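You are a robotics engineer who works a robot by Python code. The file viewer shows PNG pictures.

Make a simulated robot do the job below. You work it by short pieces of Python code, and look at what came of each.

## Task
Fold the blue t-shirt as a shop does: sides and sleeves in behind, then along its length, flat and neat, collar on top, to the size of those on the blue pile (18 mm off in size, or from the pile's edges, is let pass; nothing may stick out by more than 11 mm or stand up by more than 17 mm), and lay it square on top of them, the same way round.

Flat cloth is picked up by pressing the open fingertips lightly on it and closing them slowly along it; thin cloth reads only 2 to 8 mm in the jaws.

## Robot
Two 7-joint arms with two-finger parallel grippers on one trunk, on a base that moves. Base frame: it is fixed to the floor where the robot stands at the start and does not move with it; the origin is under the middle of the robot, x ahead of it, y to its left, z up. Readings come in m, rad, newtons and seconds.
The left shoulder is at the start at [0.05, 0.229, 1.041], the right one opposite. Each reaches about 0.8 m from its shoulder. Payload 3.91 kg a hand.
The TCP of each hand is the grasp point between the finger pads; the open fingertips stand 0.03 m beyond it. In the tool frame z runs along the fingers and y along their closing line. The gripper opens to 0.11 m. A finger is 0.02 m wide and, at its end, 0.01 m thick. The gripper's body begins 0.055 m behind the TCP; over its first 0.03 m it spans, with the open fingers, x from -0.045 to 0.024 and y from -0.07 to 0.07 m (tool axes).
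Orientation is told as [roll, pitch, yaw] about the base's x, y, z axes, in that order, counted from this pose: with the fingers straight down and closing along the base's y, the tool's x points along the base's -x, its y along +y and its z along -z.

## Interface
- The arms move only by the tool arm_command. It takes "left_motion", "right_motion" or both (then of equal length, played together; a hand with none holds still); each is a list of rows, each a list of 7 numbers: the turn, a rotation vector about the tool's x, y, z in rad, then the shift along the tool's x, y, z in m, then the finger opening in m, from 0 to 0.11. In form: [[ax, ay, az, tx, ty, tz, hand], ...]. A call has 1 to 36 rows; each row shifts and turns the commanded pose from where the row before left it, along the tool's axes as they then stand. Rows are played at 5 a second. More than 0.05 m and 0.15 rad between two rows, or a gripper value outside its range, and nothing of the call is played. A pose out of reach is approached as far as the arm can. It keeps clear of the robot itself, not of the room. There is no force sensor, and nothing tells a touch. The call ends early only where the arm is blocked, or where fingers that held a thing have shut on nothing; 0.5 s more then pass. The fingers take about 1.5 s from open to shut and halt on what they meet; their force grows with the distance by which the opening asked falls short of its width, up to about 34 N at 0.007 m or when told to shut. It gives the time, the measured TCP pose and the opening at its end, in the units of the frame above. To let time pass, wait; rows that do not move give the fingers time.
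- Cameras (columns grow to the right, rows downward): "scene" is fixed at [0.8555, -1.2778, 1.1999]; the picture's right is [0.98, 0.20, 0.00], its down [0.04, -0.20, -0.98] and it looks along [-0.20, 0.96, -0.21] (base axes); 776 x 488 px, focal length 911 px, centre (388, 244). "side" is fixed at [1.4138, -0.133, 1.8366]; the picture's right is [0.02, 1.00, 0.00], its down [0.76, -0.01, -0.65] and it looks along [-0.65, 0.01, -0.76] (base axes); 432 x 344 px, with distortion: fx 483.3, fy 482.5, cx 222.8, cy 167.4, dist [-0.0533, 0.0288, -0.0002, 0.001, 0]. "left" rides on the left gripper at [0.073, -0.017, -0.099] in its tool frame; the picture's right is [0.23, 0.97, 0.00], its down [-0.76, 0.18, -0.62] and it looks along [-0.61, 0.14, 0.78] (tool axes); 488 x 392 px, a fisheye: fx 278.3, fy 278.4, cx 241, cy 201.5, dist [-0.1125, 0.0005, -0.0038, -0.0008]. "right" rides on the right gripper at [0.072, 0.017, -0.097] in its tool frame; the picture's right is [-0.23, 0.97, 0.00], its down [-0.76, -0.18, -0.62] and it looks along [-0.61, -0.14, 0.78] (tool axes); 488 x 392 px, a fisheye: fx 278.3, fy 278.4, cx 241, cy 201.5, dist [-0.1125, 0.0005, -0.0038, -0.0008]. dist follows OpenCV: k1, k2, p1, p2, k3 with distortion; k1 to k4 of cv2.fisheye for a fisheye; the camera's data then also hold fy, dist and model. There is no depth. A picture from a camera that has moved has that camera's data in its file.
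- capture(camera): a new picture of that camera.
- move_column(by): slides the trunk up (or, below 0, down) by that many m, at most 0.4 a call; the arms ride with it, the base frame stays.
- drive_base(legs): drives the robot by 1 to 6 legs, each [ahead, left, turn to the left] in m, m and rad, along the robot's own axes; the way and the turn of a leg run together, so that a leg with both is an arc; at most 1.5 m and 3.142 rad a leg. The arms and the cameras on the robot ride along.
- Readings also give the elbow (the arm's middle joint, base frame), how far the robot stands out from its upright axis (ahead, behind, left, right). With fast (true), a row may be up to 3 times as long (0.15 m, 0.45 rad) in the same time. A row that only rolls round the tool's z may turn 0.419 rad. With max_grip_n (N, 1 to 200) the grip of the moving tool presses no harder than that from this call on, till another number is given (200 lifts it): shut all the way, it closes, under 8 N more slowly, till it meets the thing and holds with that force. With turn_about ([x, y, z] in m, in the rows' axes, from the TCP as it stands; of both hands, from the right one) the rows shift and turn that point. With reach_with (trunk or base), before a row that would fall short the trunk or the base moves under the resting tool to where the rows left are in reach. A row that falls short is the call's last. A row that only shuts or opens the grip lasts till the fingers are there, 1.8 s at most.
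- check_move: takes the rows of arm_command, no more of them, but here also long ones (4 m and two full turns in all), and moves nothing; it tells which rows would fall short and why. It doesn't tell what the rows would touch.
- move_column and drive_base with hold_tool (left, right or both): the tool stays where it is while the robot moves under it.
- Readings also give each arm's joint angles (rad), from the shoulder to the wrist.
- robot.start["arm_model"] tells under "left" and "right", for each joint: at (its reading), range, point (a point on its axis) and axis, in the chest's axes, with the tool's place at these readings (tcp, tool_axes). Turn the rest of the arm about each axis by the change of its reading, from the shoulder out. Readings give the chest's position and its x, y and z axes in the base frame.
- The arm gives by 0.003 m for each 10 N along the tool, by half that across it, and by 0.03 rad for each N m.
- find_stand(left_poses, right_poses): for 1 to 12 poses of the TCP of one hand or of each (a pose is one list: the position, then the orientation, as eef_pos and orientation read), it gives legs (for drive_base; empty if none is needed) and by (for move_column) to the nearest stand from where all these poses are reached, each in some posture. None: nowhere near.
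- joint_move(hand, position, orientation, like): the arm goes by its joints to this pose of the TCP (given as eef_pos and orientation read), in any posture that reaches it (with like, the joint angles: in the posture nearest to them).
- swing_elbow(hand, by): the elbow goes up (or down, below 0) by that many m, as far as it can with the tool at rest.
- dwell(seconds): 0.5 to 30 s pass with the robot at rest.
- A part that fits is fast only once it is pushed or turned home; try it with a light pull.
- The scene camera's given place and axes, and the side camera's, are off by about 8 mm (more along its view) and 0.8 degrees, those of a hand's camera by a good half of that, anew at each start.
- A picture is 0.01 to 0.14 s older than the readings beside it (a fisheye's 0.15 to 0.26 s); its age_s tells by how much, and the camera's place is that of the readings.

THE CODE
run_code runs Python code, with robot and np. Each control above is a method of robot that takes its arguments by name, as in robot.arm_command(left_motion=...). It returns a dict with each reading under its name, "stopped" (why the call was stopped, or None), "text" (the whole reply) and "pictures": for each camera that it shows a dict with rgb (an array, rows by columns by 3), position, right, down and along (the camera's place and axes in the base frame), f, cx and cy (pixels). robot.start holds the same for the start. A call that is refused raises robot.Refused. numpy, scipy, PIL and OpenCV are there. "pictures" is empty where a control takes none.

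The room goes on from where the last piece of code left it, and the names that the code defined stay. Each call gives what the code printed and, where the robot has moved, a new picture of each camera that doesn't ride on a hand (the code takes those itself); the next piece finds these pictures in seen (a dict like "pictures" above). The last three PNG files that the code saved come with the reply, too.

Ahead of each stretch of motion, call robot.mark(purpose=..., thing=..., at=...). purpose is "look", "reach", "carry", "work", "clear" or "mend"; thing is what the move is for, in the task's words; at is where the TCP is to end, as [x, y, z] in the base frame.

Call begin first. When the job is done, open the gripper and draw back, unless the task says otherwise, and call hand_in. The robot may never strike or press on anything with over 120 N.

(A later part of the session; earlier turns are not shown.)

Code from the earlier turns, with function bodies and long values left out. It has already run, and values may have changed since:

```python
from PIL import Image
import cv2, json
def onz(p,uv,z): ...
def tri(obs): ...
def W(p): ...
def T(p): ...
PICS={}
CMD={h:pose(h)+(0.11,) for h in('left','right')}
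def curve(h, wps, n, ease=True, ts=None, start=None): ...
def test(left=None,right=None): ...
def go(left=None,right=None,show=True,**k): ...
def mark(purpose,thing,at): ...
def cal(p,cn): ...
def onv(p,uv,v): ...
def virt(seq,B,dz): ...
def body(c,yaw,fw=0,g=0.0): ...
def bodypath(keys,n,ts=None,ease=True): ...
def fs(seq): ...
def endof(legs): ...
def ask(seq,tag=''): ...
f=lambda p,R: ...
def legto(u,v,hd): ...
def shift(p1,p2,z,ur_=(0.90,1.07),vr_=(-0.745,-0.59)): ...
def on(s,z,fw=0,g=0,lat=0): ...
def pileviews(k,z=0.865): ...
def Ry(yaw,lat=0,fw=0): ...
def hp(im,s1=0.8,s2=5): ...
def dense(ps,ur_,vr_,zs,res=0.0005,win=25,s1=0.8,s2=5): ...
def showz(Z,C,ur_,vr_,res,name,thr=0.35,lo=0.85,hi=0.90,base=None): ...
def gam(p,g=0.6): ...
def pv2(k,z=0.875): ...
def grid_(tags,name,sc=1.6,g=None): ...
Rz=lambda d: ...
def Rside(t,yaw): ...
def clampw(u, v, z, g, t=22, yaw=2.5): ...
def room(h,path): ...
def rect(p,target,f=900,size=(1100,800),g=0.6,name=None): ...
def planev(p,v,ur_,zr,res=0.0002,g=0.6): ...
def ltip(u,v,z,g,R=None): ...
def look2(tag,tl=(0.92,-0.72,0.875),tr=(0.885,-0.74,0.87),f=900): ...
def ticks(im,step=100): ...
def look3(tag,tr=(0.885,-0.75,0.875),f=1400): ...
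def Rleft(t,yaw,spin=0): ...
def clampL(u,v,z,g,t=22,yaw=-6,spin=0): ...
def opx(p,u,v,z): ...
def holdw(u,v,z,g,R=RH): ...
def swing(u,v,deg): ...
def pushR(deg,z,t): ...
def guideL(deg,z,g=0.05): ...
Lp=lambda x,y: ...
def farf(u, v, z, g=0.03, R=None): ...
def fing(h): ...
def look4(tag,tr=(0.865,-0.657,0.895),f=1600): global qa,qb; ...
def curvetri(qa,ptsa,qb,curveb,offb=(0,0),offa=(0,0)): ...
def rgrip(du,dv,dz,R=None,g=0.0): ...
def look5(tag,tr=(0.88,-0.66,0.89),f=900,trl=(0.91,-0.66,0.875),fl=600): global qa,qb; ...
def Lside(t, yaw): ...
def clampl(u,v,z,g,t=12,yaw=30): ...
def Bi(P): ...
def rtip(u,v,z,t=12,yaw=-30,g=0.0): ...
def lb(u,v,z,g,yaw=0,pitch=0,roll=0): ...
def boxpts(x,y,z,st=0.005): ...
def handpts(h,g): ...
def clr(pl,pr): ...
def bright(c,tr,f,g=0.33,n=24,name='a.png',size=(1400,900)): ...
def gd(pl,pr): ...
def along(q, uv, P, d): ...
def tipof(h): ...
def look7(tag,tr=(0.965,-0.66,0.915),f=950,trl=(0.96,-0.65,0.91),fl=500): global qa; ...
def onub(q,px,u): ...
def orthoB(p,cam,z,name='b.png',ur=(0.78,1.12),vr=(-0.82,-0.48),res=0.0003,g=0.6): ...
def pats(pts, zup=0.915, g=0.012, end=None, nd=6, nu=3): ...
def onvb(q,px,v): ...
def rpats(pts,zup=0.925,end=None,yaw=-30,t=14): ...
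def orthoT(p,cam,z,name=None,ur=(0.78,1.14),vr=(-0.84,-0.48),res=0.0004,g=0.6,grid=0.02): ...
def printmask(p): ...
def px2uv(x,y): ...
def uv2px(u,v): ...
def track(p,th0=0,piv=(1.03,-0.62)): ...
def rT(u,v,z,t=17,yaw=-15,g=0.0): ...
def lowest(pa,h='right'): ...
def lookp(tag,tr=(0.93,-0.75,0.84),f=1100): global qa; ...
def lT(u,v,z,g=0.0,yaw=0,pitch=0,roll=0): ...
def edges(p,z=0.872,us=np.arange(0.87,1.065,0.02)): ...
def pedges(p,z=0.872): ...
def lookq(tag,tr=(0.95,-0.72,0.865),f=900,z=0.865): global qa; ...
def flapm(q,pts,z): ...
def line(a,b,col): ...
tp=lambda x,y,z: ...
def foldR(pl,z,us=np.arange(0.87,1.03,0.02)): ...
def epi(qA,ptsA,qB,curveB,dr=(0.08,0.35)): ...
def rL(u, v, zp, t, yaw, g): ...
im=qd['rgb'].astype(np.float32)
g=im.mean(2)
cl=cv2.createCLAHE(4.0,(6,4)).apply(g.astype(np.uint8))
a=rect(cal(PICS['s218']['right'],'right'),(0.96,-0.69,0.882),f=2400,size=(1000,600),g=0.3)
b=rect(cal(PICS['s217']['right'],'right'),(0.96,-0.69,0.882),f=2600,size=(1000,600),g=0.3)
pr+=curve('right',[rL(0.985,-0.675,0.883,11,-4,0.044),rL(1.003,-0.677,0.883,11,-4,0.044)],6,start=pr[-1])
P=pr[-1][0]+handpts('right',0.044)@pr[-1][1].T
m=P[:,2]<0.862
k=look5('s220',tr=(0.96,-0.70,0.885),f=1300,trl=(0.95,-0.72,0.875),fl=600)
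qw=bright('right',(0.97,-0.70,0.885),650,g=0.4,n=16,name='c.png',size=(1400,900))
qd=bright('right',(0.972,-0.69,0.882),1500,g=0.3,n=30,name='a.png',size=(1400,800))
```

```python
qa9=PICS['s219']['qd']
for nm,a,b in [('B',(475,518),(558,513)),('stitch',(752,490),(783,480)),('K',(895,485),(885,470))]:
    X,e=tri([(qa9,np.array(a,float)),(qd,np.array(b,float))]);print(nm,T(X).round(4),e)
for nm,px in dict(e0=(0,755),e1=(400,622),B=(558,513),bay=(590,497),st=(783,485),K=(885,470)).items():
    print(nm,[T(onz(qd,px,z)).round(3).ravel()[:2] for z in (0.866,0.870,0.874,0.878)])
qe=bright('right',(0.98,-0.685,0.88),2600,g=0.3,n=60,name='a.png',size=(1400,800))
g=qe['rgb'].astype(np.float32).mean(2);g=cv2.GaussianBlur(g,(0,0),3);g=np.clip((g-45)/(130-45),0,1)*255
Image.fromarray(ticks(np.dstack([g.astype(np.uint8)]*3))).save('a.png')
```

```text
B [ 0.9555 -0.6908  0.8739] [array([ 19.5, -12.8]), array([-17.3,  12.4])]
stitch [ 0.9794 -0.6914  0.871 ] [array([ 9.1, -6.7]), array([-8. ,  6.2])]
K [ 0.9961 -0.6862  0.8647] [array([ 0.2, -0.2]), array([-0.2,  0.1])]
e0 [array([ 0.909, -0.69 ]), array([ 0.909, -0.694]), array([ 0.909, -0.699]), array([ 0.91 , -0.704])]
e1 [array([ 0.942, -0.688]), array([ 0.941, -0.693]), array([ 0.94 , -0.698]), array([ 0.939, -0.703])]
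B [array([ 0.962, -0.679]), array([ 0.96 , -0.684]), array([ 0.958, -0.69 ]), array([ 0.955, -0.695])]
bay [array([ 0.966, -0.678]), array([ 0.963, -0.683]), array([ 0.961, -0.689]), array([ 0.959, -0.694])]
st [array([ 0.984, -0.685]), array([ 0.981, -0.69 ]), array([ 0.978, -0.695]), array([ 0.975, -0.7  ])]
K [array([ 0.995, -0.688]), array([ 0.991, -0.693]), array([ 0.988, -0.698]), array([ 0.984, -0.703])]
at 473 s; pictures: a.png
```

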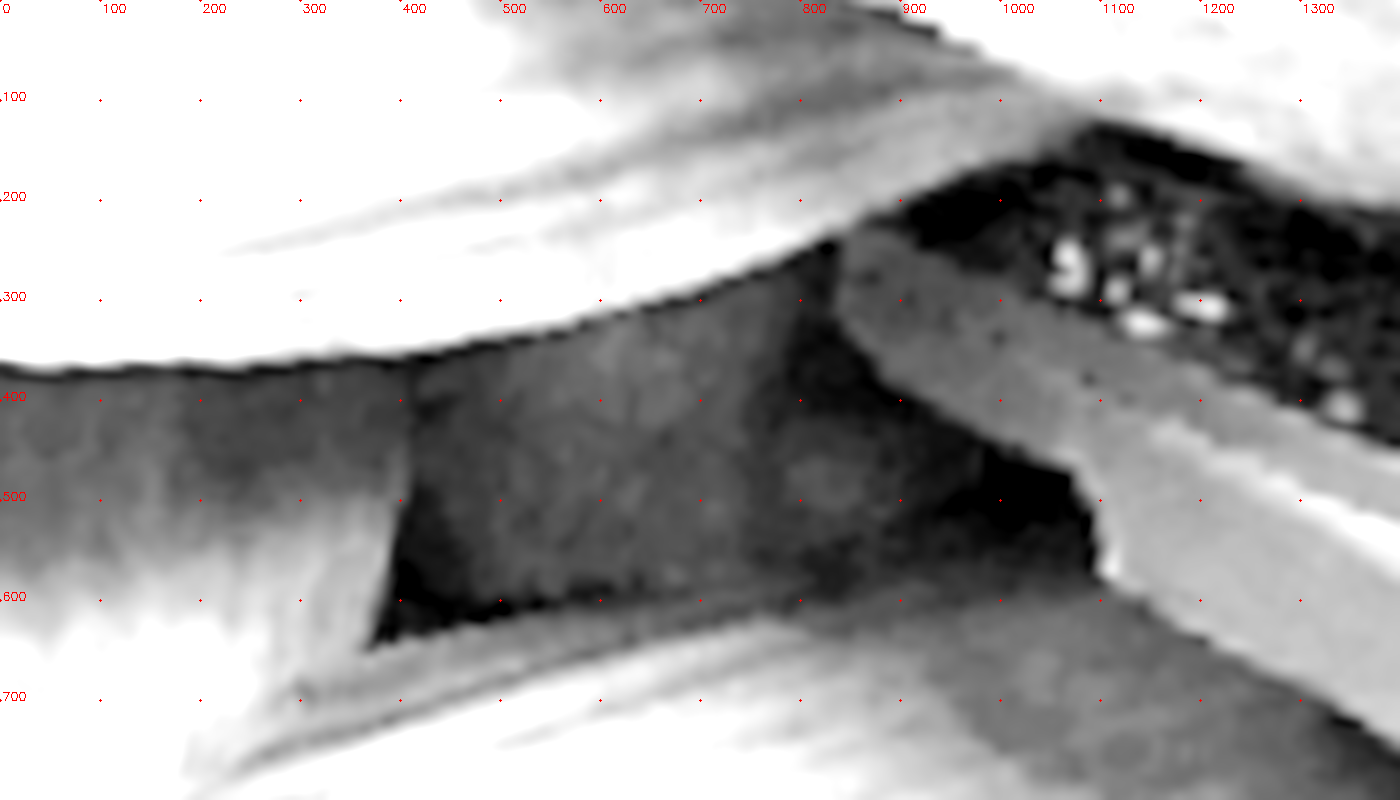

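```python
pr=curve('right',[rL(0.99,-0.684,0.886,12,-4,0.052),rL(0.975,-0.680,0.885,13,-4,0.056),rL(0.974,-0.671,0.8785,14,-4,0.056)],7)
pr+=curve('right',[rL(0.996,-0.671,0.8785,14,-4,0.056)],6,start=pr[-1])
print(test(None,pr)[:80],clr([CMD['left']]*len(pr),pr),lowest(pr))
P=pr[-1][0]+handpts('right',0.056)@pr[-1][1].T;m=P[:,2]<0.864;print('low parts reach v',P[m,1].max(),P[:,2].min())
if min(clr([CMD['left']]*len(pr),pr))>0.012:
    r=go(None,pr)
    k=look5('s221',tr=(0.96,-0.70,0.885),f=1300,trl=(0.95,-0.72,0.875),fl=600)
    qw=bright('right',(0.97,-0.70,0.885),650,g=0.4,n=16,name='c.png',size=(1400,900));k['qw']=qw
    qd=bright('right',(0.972,-0.69,0.882),1500,g=0.3,n=30,name='a.png',size=(1400,800));k['qd']=qd
```

```text
every row is in reach [0.036, 0.039, 0.041, 0.039, 0.036, 0.029, 0.025, 0.025, 0.025, 0.024, 0.024, 0.024, 0.024] [0.855, 0.859, 0.861, 0.862, 0.863, 0.861, 0.858, 0.858, 0.858, 0.858, 0.858, 0.858, 0.858]
low parts reach v -0.7614570187936069 0.8583109406223799
t 476.4 stopped None base [ 0.4772 -0.5189] -0.0726 chest [ 0.4741 -0.5156  1.0405]
  left [ 0.8939 -0.7177  0.9571] [ 12.1  10.9 178.2] grip 0.0044 q [1.929, -0.152, -1.665, 1.297, -1.36, 1.299, 1.473] elb [ 0.82  -0.379  1.145]
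  right [ 0.9949 -0.6931  0.9139] [76.3  0.1 -4. ] grip 0.0564 q [1.789, 0.768, -2.21, 1.36, 0.243, 1.044, 2.779] elb [ 0.722 -0.968  1.079]
  err right [0.4 0.2 1. ] mm [0.33 0.09 0.01]
["right joints allow a turn about the tool's z of: [0.349, -6.283]"]
at 476 s; pictures: scene, side, b.png, c.png, a.png
```

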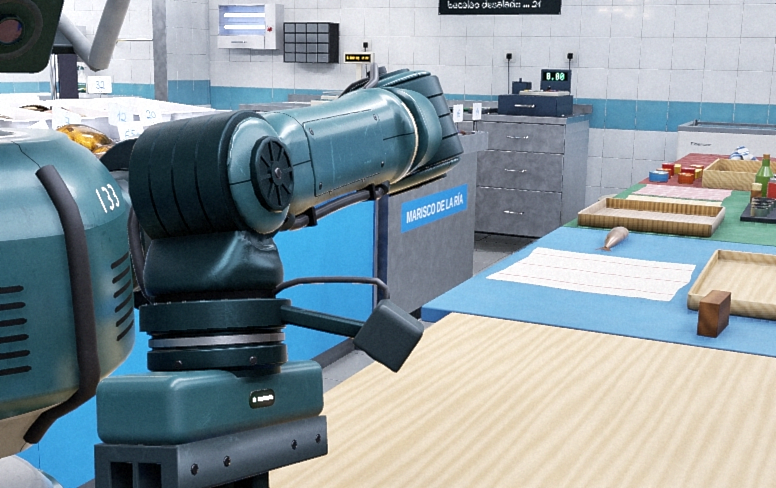

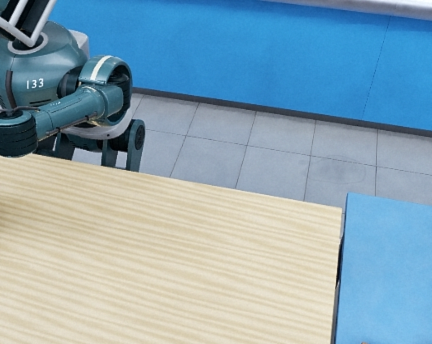

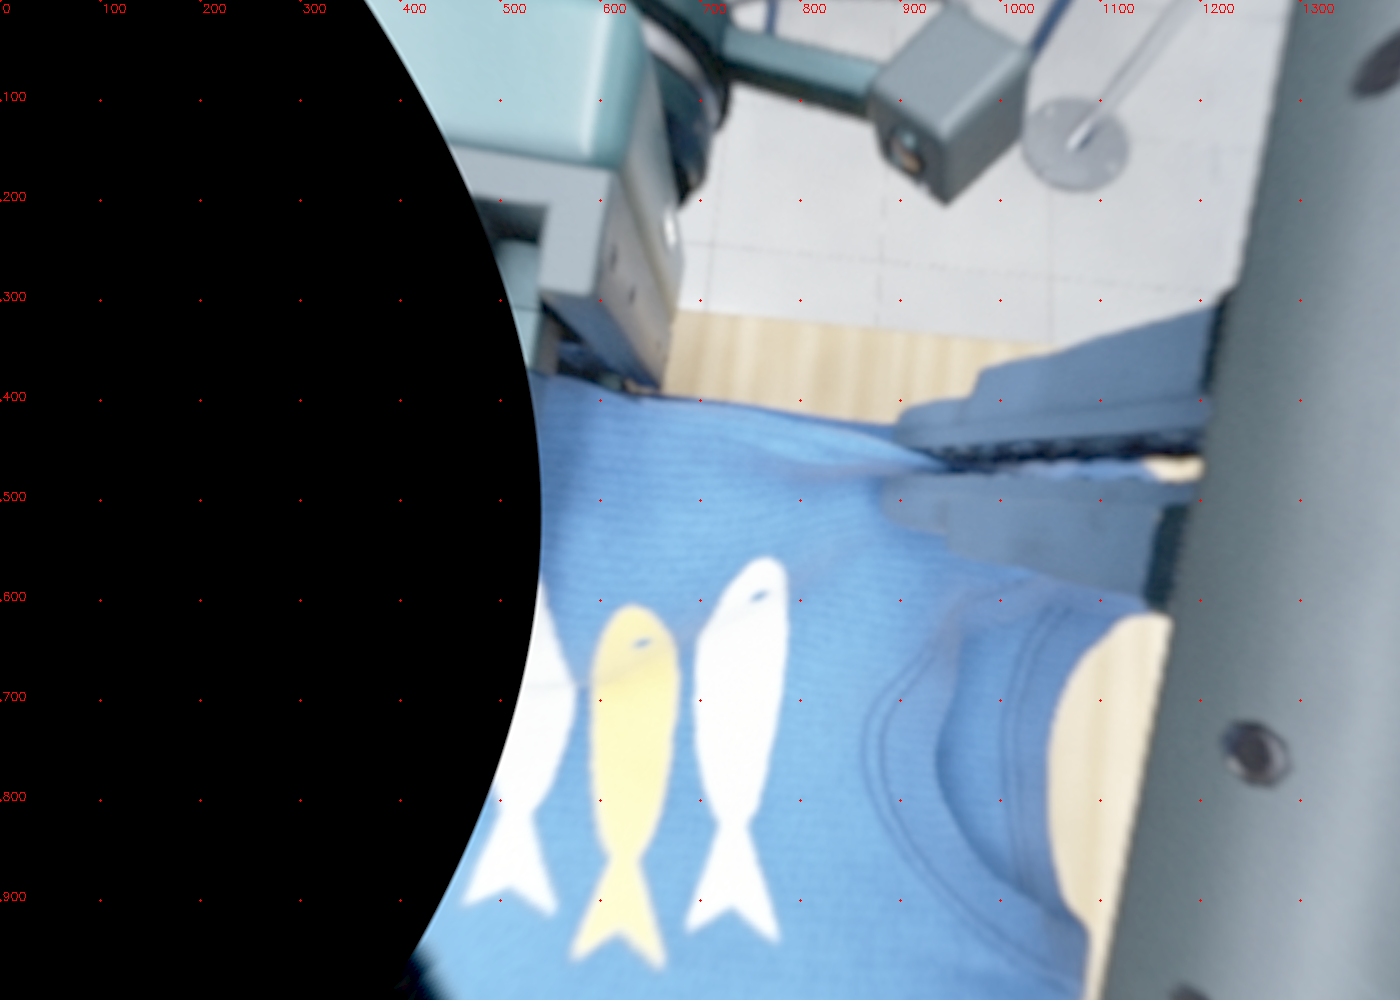

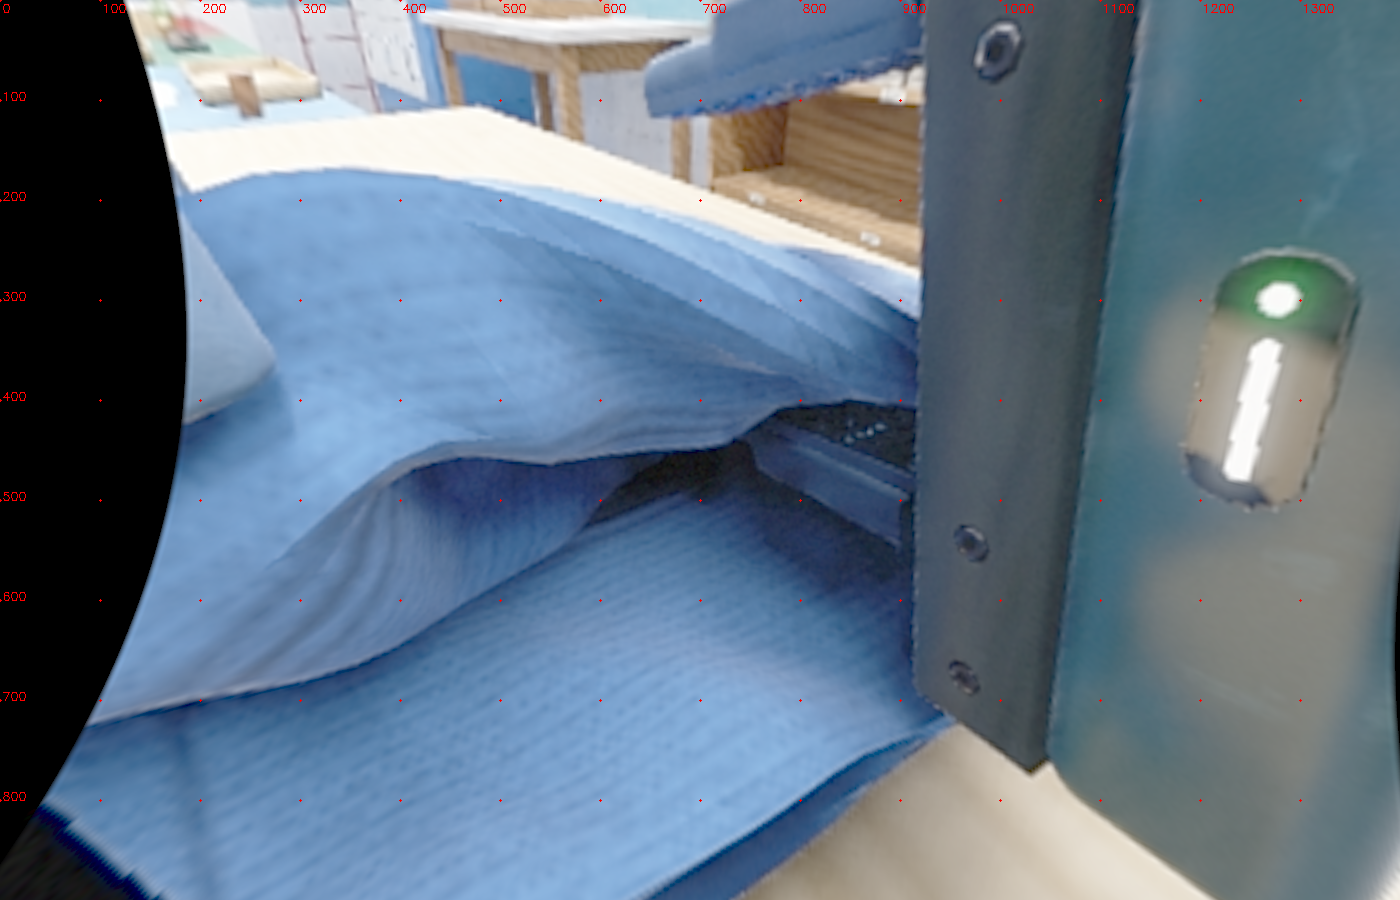

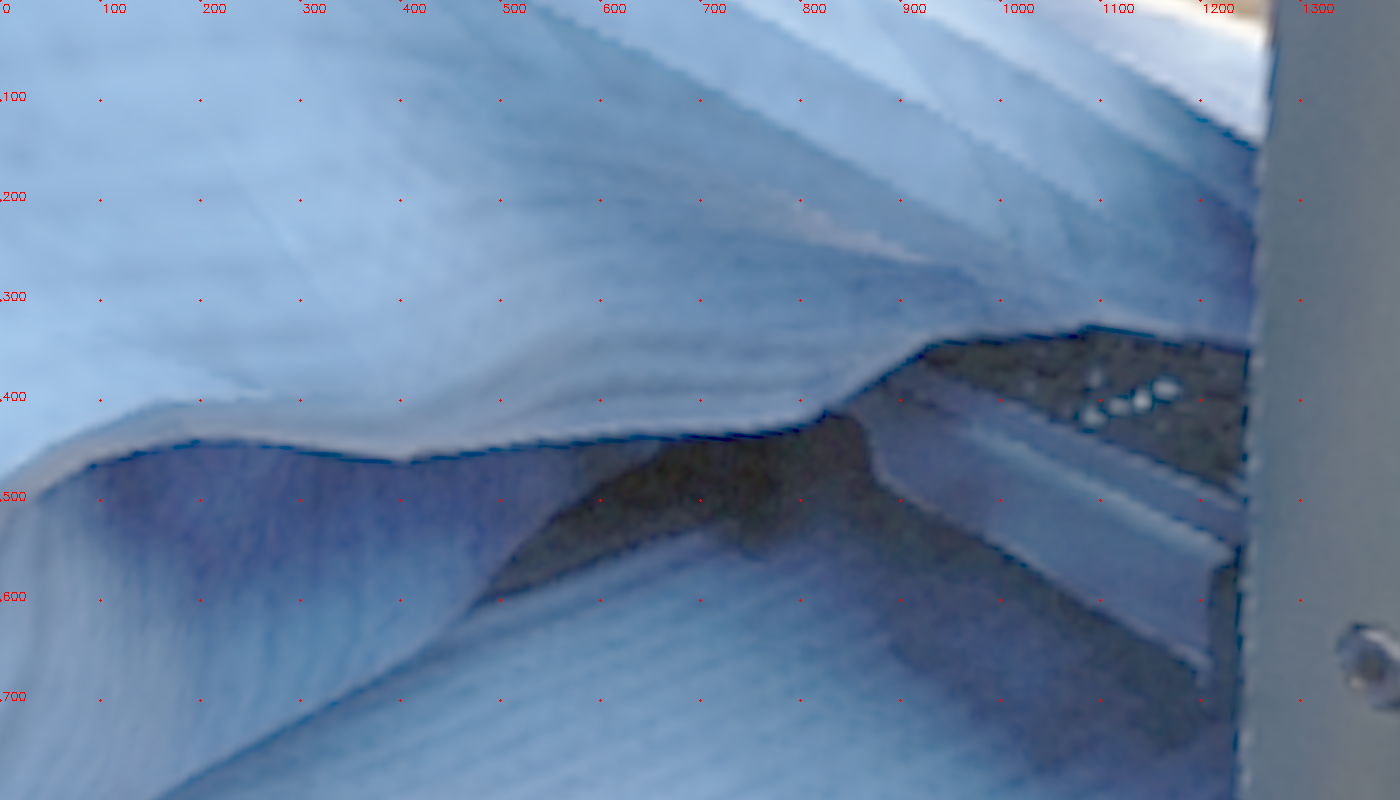

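```python
n=12
pr=curve('right',[rL(1.006,-0.675,0.881,12,-3,0.046),rL(1.035,-0.692,0.881,9,-2,0.036)],n)
pl=curve('left',[lT(0.898,-0.726,0.926,0.0,-4,11,-12),lT(0.901,-0.733,0.890,0.0,-4,11,-12)],n,ts=np.array([0,0.4,1]))
print(test(pl,pr)[:80],clr(pl,pr),lowest(pr))
for a in pr[::3]+[pr[-1]]:
    P=a[0]+handpts('right',a[2])@a[1].T;m=P[:,2]<0.864;print('low parts reach v',P[m,1].max().round(4),P[:,2].min().round(3))
if min(clr(pl,pr))>0.012 and test(pl,pr).startswith('every'):
    mark('mend','blue t-shirt: comb the ruck out of its top layer',pr[-1][0])
    r=go(pl,pr)
    k=look5('s222',tr=(0.96,-0.70,0.885),f=1300,trl=(0.93,-0.70,0.875),fl=550)
    qw=bright('right',(0.99,-0.71,0.885),650,g=0.4,n=16,name='a.png',size=(1400,900));k['qw']=qw
```

```text
every row is in reach [0.024, 0.026, 0.029, 0.031, 0.034, 0.036, 0.04, 0.043, 0.047, 0.05, 0.046, 0.044] [0.858, 0.856, 0.854, 0.852, 0.851, 0.849, 0.848, 0.847, 0.845, 0.844, 0.843, 0.843]
low parts reach v -0.7621 0.858
low parts reach v -0.7671 0.852
low parts reach v -0.7707 0.848
low parts reach v -0.7778 0.844
low parts reach v -0.7806 0.843
t 479.0 stopped None base [ 0.4772 -0.5189] -0.0726 chest [ 0.4742 -0.5155  1.0405]
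  left [ 0.8981 -0.7263  0.9172] [ 12.1  11.  178.1] grip 0.0044 q [1.864, -0.183, -1.721, 1.279, -1.408, 1.237, 1.485] elb [ 0.823 -0.388  1.125]
  right [ 1.0352 -0.7192  0.9046] [81.   0.4 -1.8] grip 0.0368 q [1.635, 0.639, -2.143, 0.984, 0.297, 1.318, 2.766] elb [ 0.753 -0.938  1.046]
  err left [ 2.3  0.2 -1.6] mm [ 0.12 -0.25 -0.19]
  err right [ 1.2 -0.4  1.1] mm [0.03 0.4  0.19]
["left joints allow a turn about the tool's z of: [4.363, -1.571]", "right joints allow a turn about the tool's z of: [0.349, -6.283]"]
at 479 s; pictures: scene, side, b.png, a.png
```

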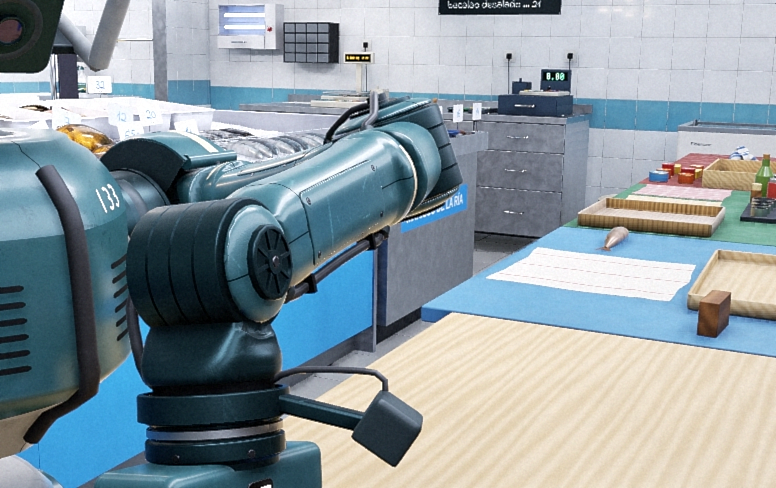

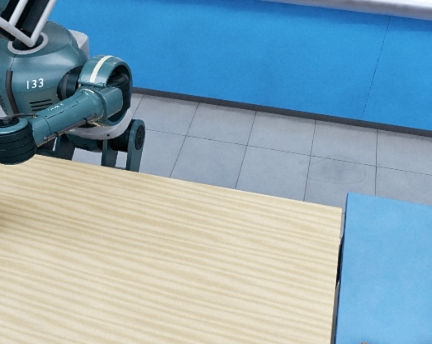

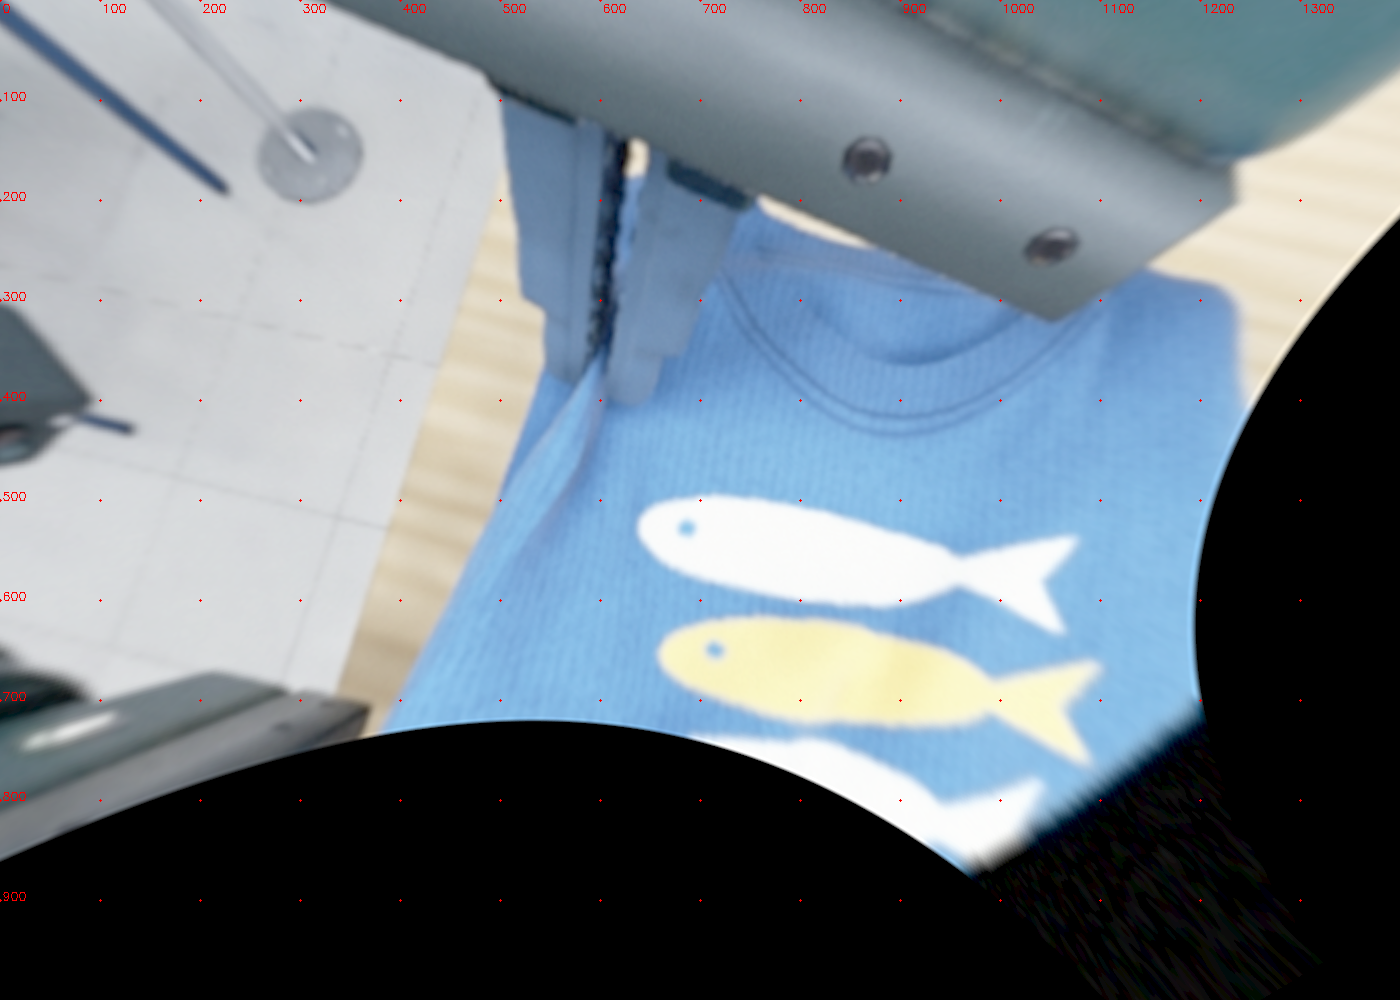

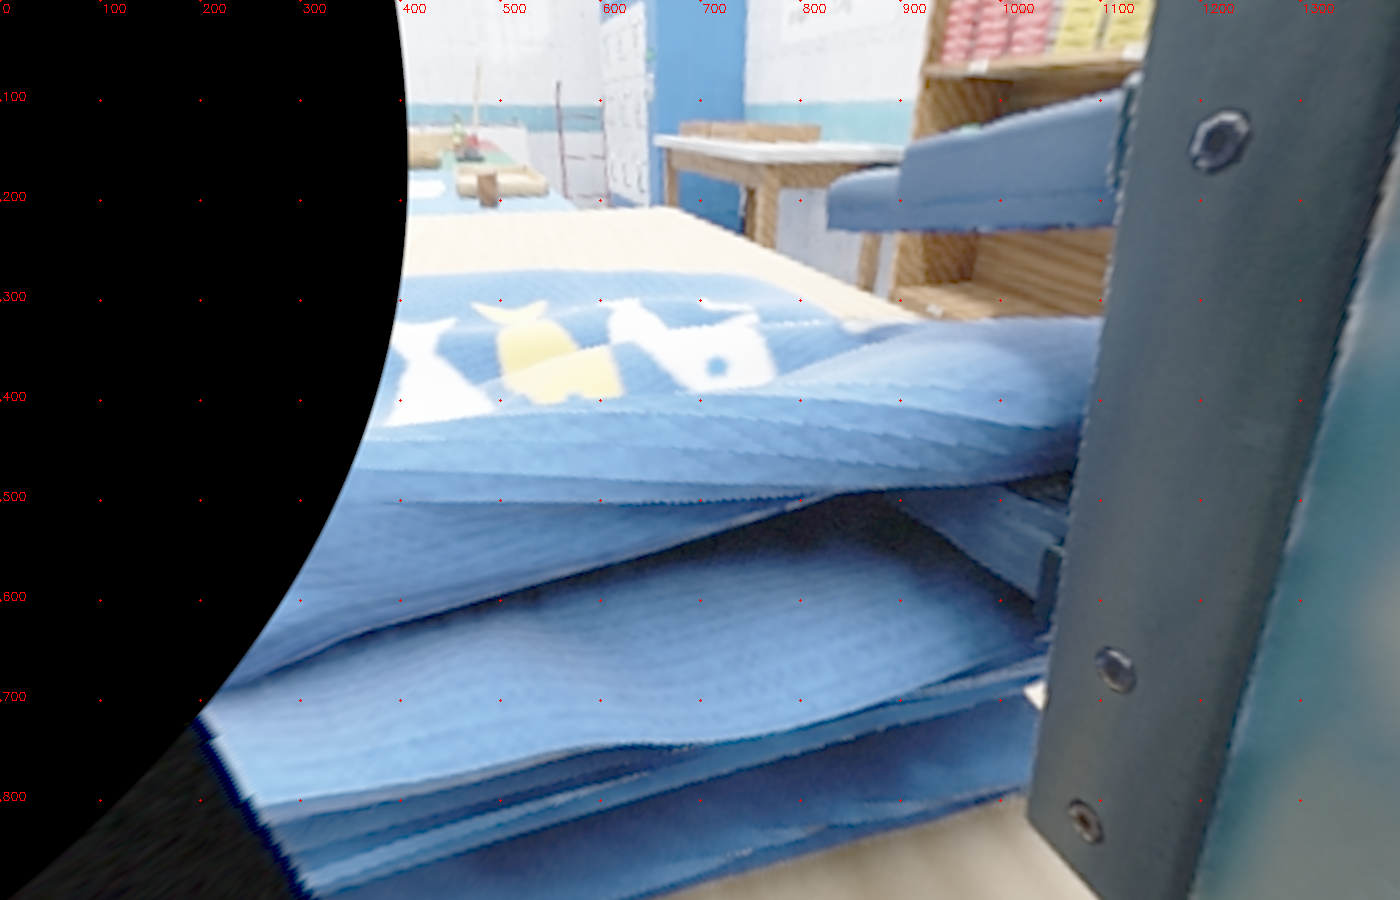

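```python
c1=orthoT(k['left'],'left',0.895,name='c.png',ur=(0.80,1.10),vr=(-0.82,-0.52),res=0.0003,grid=0.01,g=0.7)
print(T(cal(k['left'],'left')['position']),T(qw['position']))
E=pedges(k['left'],0.895)
for px in [(500,470),(700,465),(900,450),(1080,430)]:
    print(px,[onv(qw,px,v).round(3).ravel() for v in (-0.75,-0.76)])
for px in [(620,300),(720,302),(850,322),(1000,318),(580,348)]:
    print(px,[onv(qw,px,v).round(3).ravel() for v in (-0.65,-0.68,-0.71)])
```

```text
[ 0.95056384 -0.69512513  1.02230237] [ 0.95361923 -0.8158266   0.94281152]
u     [0.87 0.89 0.91 0.93 0.95 0.97 0.99 1.01 1.03 1.05]
left  [-575. -575. -575. -575. -575. -575. -571. -575. -575. -575.]
right [-763. -756. -744. -746. -747. -750. -754. -735. -735. -735.]
width [188. 181. 170. 171. 172. 176. 184. 160. 160. 160.]
(500, 470) [array([ 0.953, -0.75 ,  0.908]), array([ 0.953, -0.76 ,  0.914])]
(700, 465) [array([ 0.976, -0.75 ,  0.905]), array([ 0.973, -0.76 ,  0.911])]
(900, 450) [array([ 1.005, -0.75 ,  0.902]), array([ 0.997, -0.76 ,  0.908])]
(1080, 430) [array([ 1.038, -0.75 ,  0.9  ]), array([ 1.025, -0.76 ,  0.906])]
(620, 300) [array([ 0.989, -0.65 ,  0.9  ]), array([ 0.982, -0.68 ,  0.908]), array([ 0.976, -0.71 ,  0.915])]
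(720, 302) [array([ 1.016, -0.65 ,  0.897]), array([ 1.005, -0.68 ,  0.905]), array([ 0.994, -0.71 ,  0.914])]
(850, 322) [array([ 1.058, -0.65 ,  0.887]), array([ 1.039, -0.68 ,  0.897]), array([ 1.02 , -0.71 ,  0.907])]
(1000, 318) [array([ 1.115, -0.65 ,  0.883]), array([ 1.085, -0.68 ,  0.894]), array([ 1.056, -0.71 ,  0.905])]
(580, 348) [array([ 0.977, -0.65 ,  0.888]), array([ 0.973, -0.68 ,  0.898]), array([ 0.969, -0.71 ,  0.908])]
at 479 s; pictures: c.png
```

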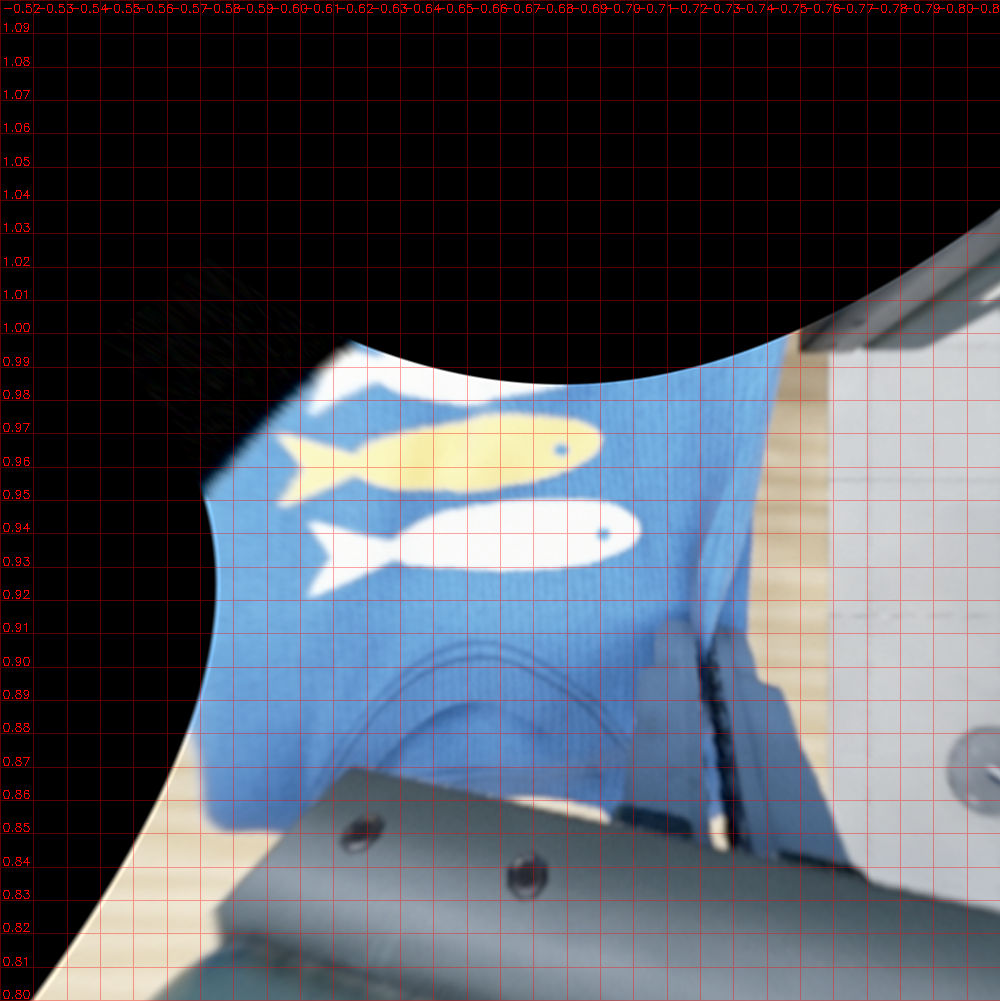

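```python
n=12
pr=curve('right',[rL(1.037,-0.70,0.879,9,-2,0.036),rL(1.043,-0.765,0.880,9,-3,0.036),rL(1.04,-0.805,0.882,9,-6,0.036)],n)
pl=curve('left',[lT(0.902,-0.735,0.880,0.0,-4,11,-12)],n)
print(test(pl,pr)[:80],clr(pl,pr),lowest(pr))
if min(clr(pl,pr))>0.012 and test(pl,pr).startswith('every'):
    mark('clear','blue t-shirt: draw the finger out from under its top layer',pr[-1][0])
    r=go(pl,pr)
    k=look5('s223',tr=(0.96,-0.70,0.885),f=1300,trl=(0.93,-0.70,0.875),fl=550)
    qw=bright('right',(1.0,-0.72,0.88),900,g=0.45,n=16,name='a.png',size=(1400,900));k['qw']=qw
    E=pedges(k['left'],0.885)
```

```text
every row is in reach [0.047, 0.05, 0.055, 0.061, 0.069, 0.077, 0.085, 0.094, 0.101, 0.109, 0.115, 0.118] [0.842, 0.841, 0.841, 0.841, 0.841, 0.863, 0.864, 0.864, 0.864, 0.865, 0.865, 0.866]
t 481.9 stopped None base [ 0.4772 -0.5189] -0.0726 chest [ 0.474  -0.5156  1.0405]
  left [ 0.8988 -0.7289  0.9069] [ 12.1  10.9 178.1] grip 0.0044 q [1.847, -0.194, -1.735, 1.272, -1.421, 1.222, 1.487] elb [ 0.824 -0.391  1.119]
  right [ 1.0386 -0.8312  0.9051] [81.   0.3 -6. ] grip 0.0368 q [1.56, 0.695, -2.121, 0.674, 0.276, 1.581, 2.8] elb [ 0.741 -0.951  1.028]
  err left [ 2.1 -0.4 -1.9] mm [ 0.12 -0.13 -0.19]
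  err right [1.4 0.5 0.6] mm [0.05 0.28 0.  ]
["left joints allow a turn about the tool's z of: [4.363, -1.571]", "right joints allow a turn about the tool's z of: [0.175, -6.109]"]
u     [0.87 0.89 0.91 0.93 0.95 0.97 0.99 1.01 1.03 1.05]
left  [-573. -575. -575. -575. -575. -575. -575. -575. -575. -575.]
right [-766. -758. -748. -749. -751. -757. -763. -735. -735. -735.]
width [194. 184. 173. 174. 176. 182. 188. 160. 160. 160.]
at 483 s; pictures: scene, side, b.png, a.png
```

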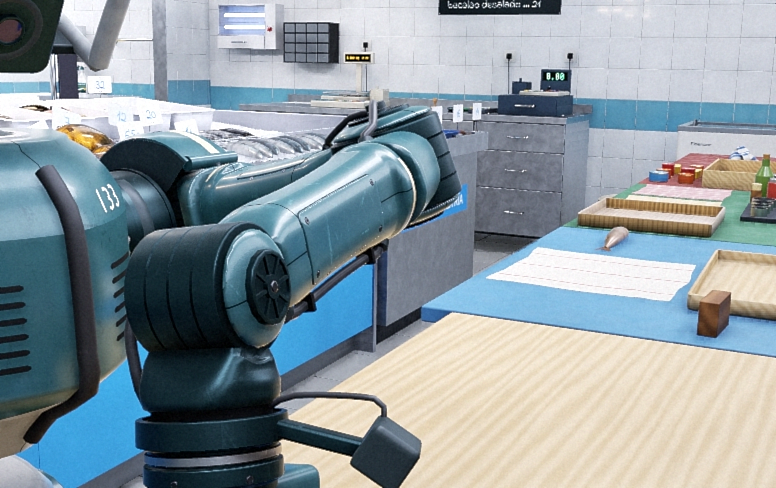

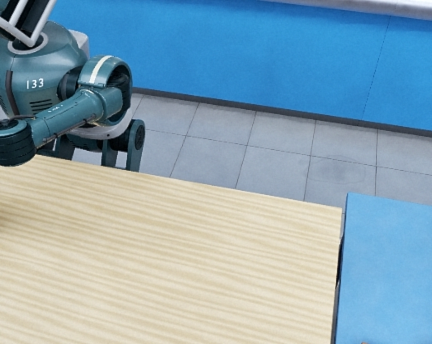

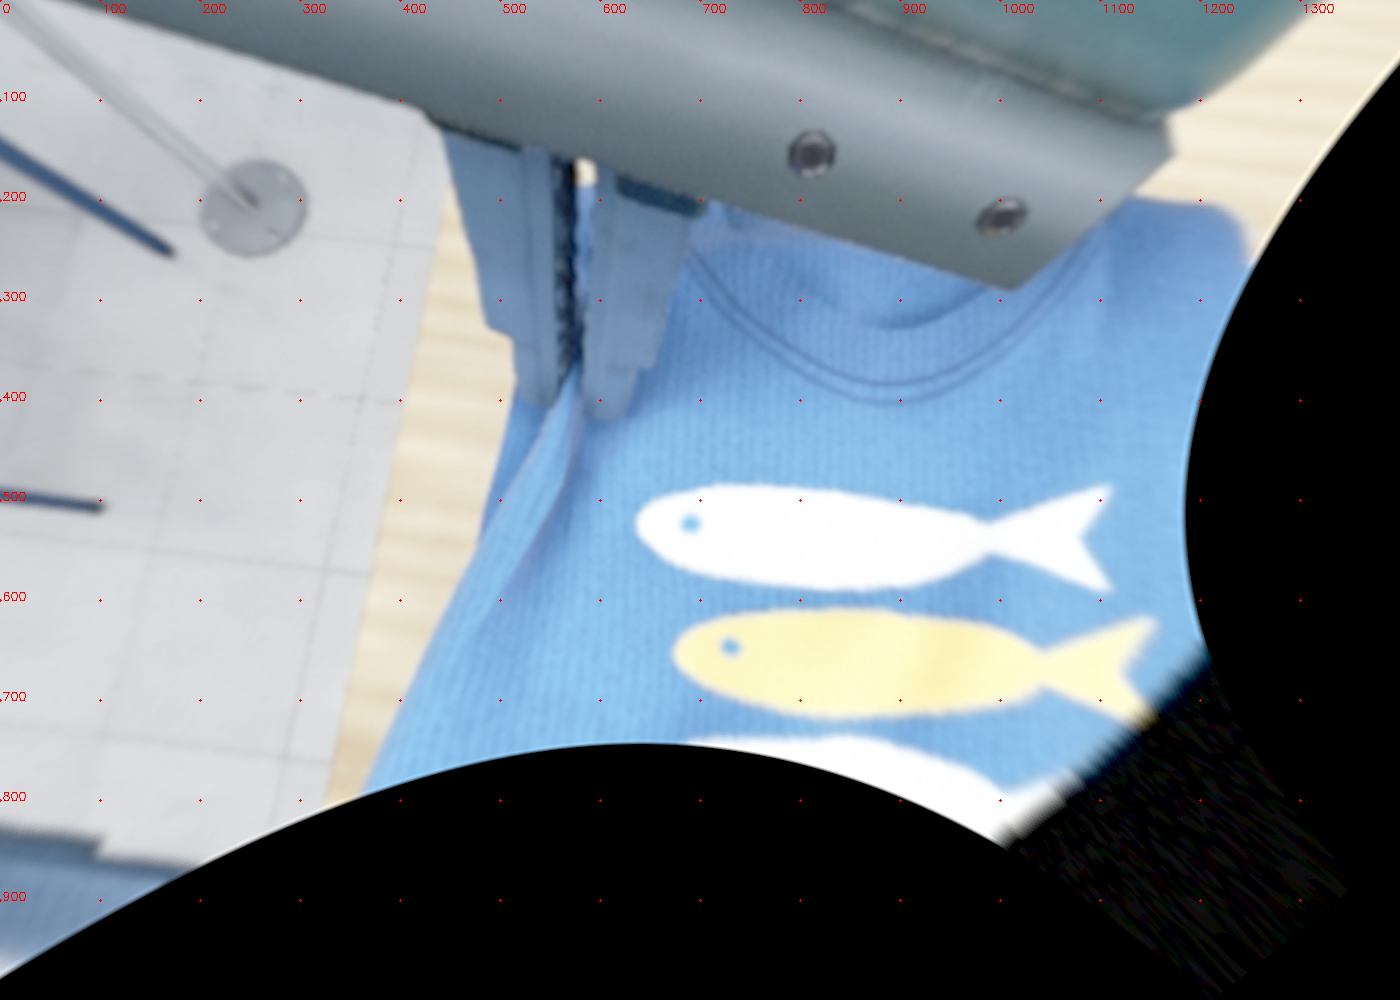

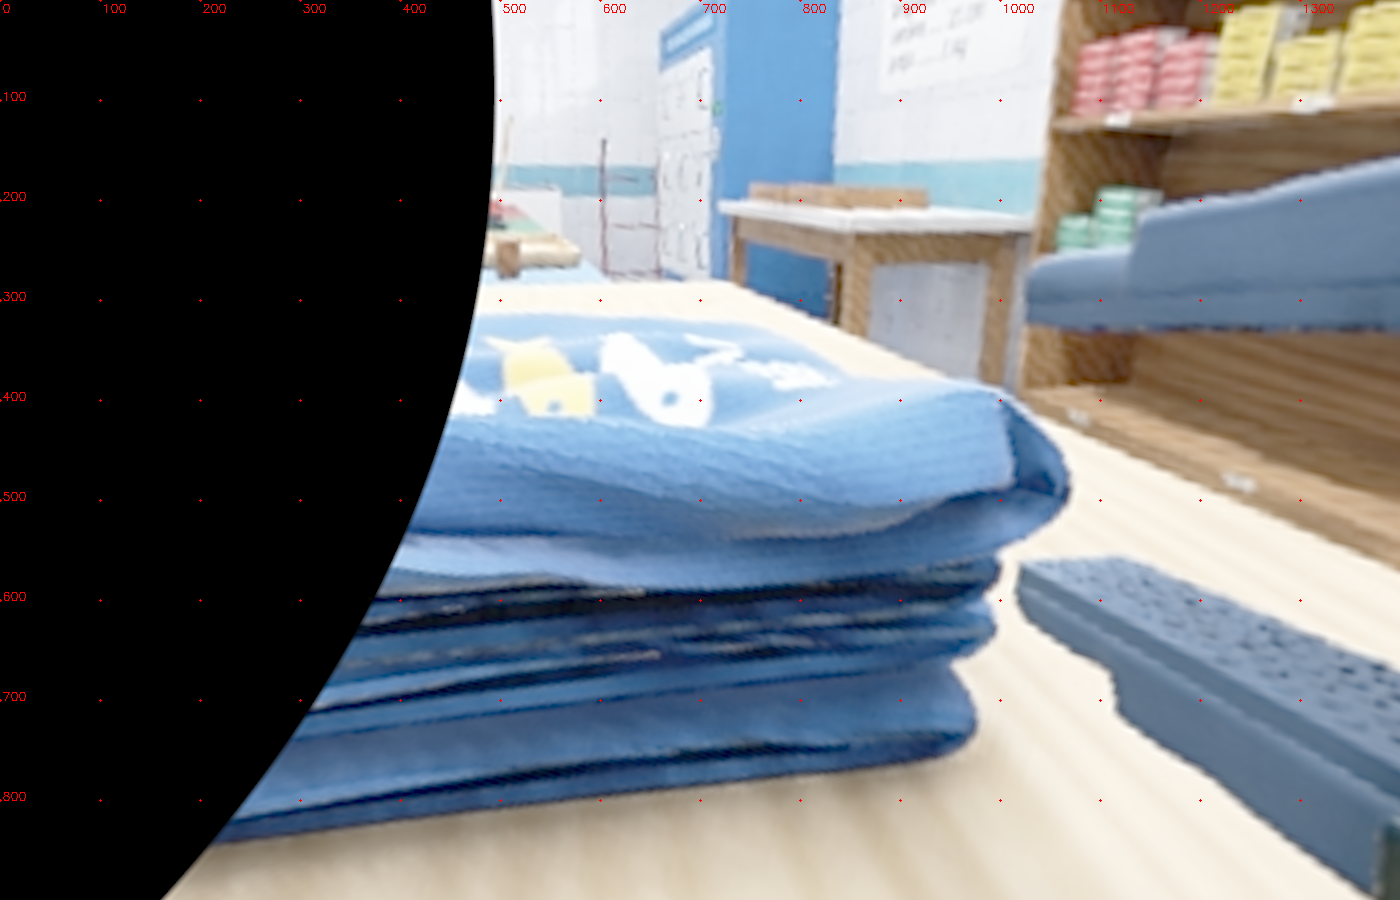

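```python
pl=[lT(0.902,-0.734,0.882,0.018,-4,11,-12)]*4
pl+=curve('left',[lT(0.902,-0.728,0.915,0.018,-4,11,-10),lT(0.93,-0.675,1.05,0.0,0,13,0)],12,start=pl[-1])
print(test(pl,None)[:80])
mark('clear','blue t-shirt: let go of its shoulder',pl[-1][0])
r=go(pl,None)
k=look5('s224',tr=(0.96,-0.70,0.885),f=1300,trl=(0.93,-0.70,0.875),fl=550)
qw=bright('right',(1.0,-0.72,0.88),900,g=0.45,n=16,name='a.png',size=(1400,900));k['qw']=qw
c1=orthoT(k['left'],'left',0.875,name='c.png',ur=(0.80,1.10),vr=(-0.82,-0.52),res=0.00027,grid=0.01,g=0.7)
print(T(cal(k['left'],'left')['position']))
E=pedges(k['left'],0.875)
```

```text
every row is in reach
t 486.6 stopped None base [ 0.4772 -0.5189] -0.0726 chest [ 0.4741 -0.5155  1.0405]
  left [ 0.9242 -0.6755  1.0782] [1.00e-01 1.33e+01 1.80e+02] grip 0.0 q [2.135, -0.222, -1.602, 0.963, -1.25, 1.684, 1.269] elb [ 0.786 -0.397  1.199]
  right [ 1.0387 -0.8311  0.9051] [80.9  0.3 -6. ] grip 0.0368 q [1.56, 0.695, -2.121, 0.674, 0.276, 1.581, 2.798] elb [ 0.741 -0.951  1.028]
  err left [ 0.9 -0.5 -1. ] mm [-0.11 -0.29 -0.04]
["left joints allow a turn about the tool's z of: [4.189, -1.745]"]
[ 0.97044862 -0.66247865  1.18994441]
u     [0.87 0.89 0.91 0.93 0.95 0.97 0.99 1.01 1.03 1.05]
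left  [-552. -552. -552. -552. -551. -550. -550. -550. -551. -550.]
right [-751. -752. -755. -756. -758. -762. -764. -767. -770. -768.]
width [199. 200. 202. 204. 207. 211. 214. 217. 219. 218.]
at 487 s; pictures: scene, side, b.png, a.png, c.png
```

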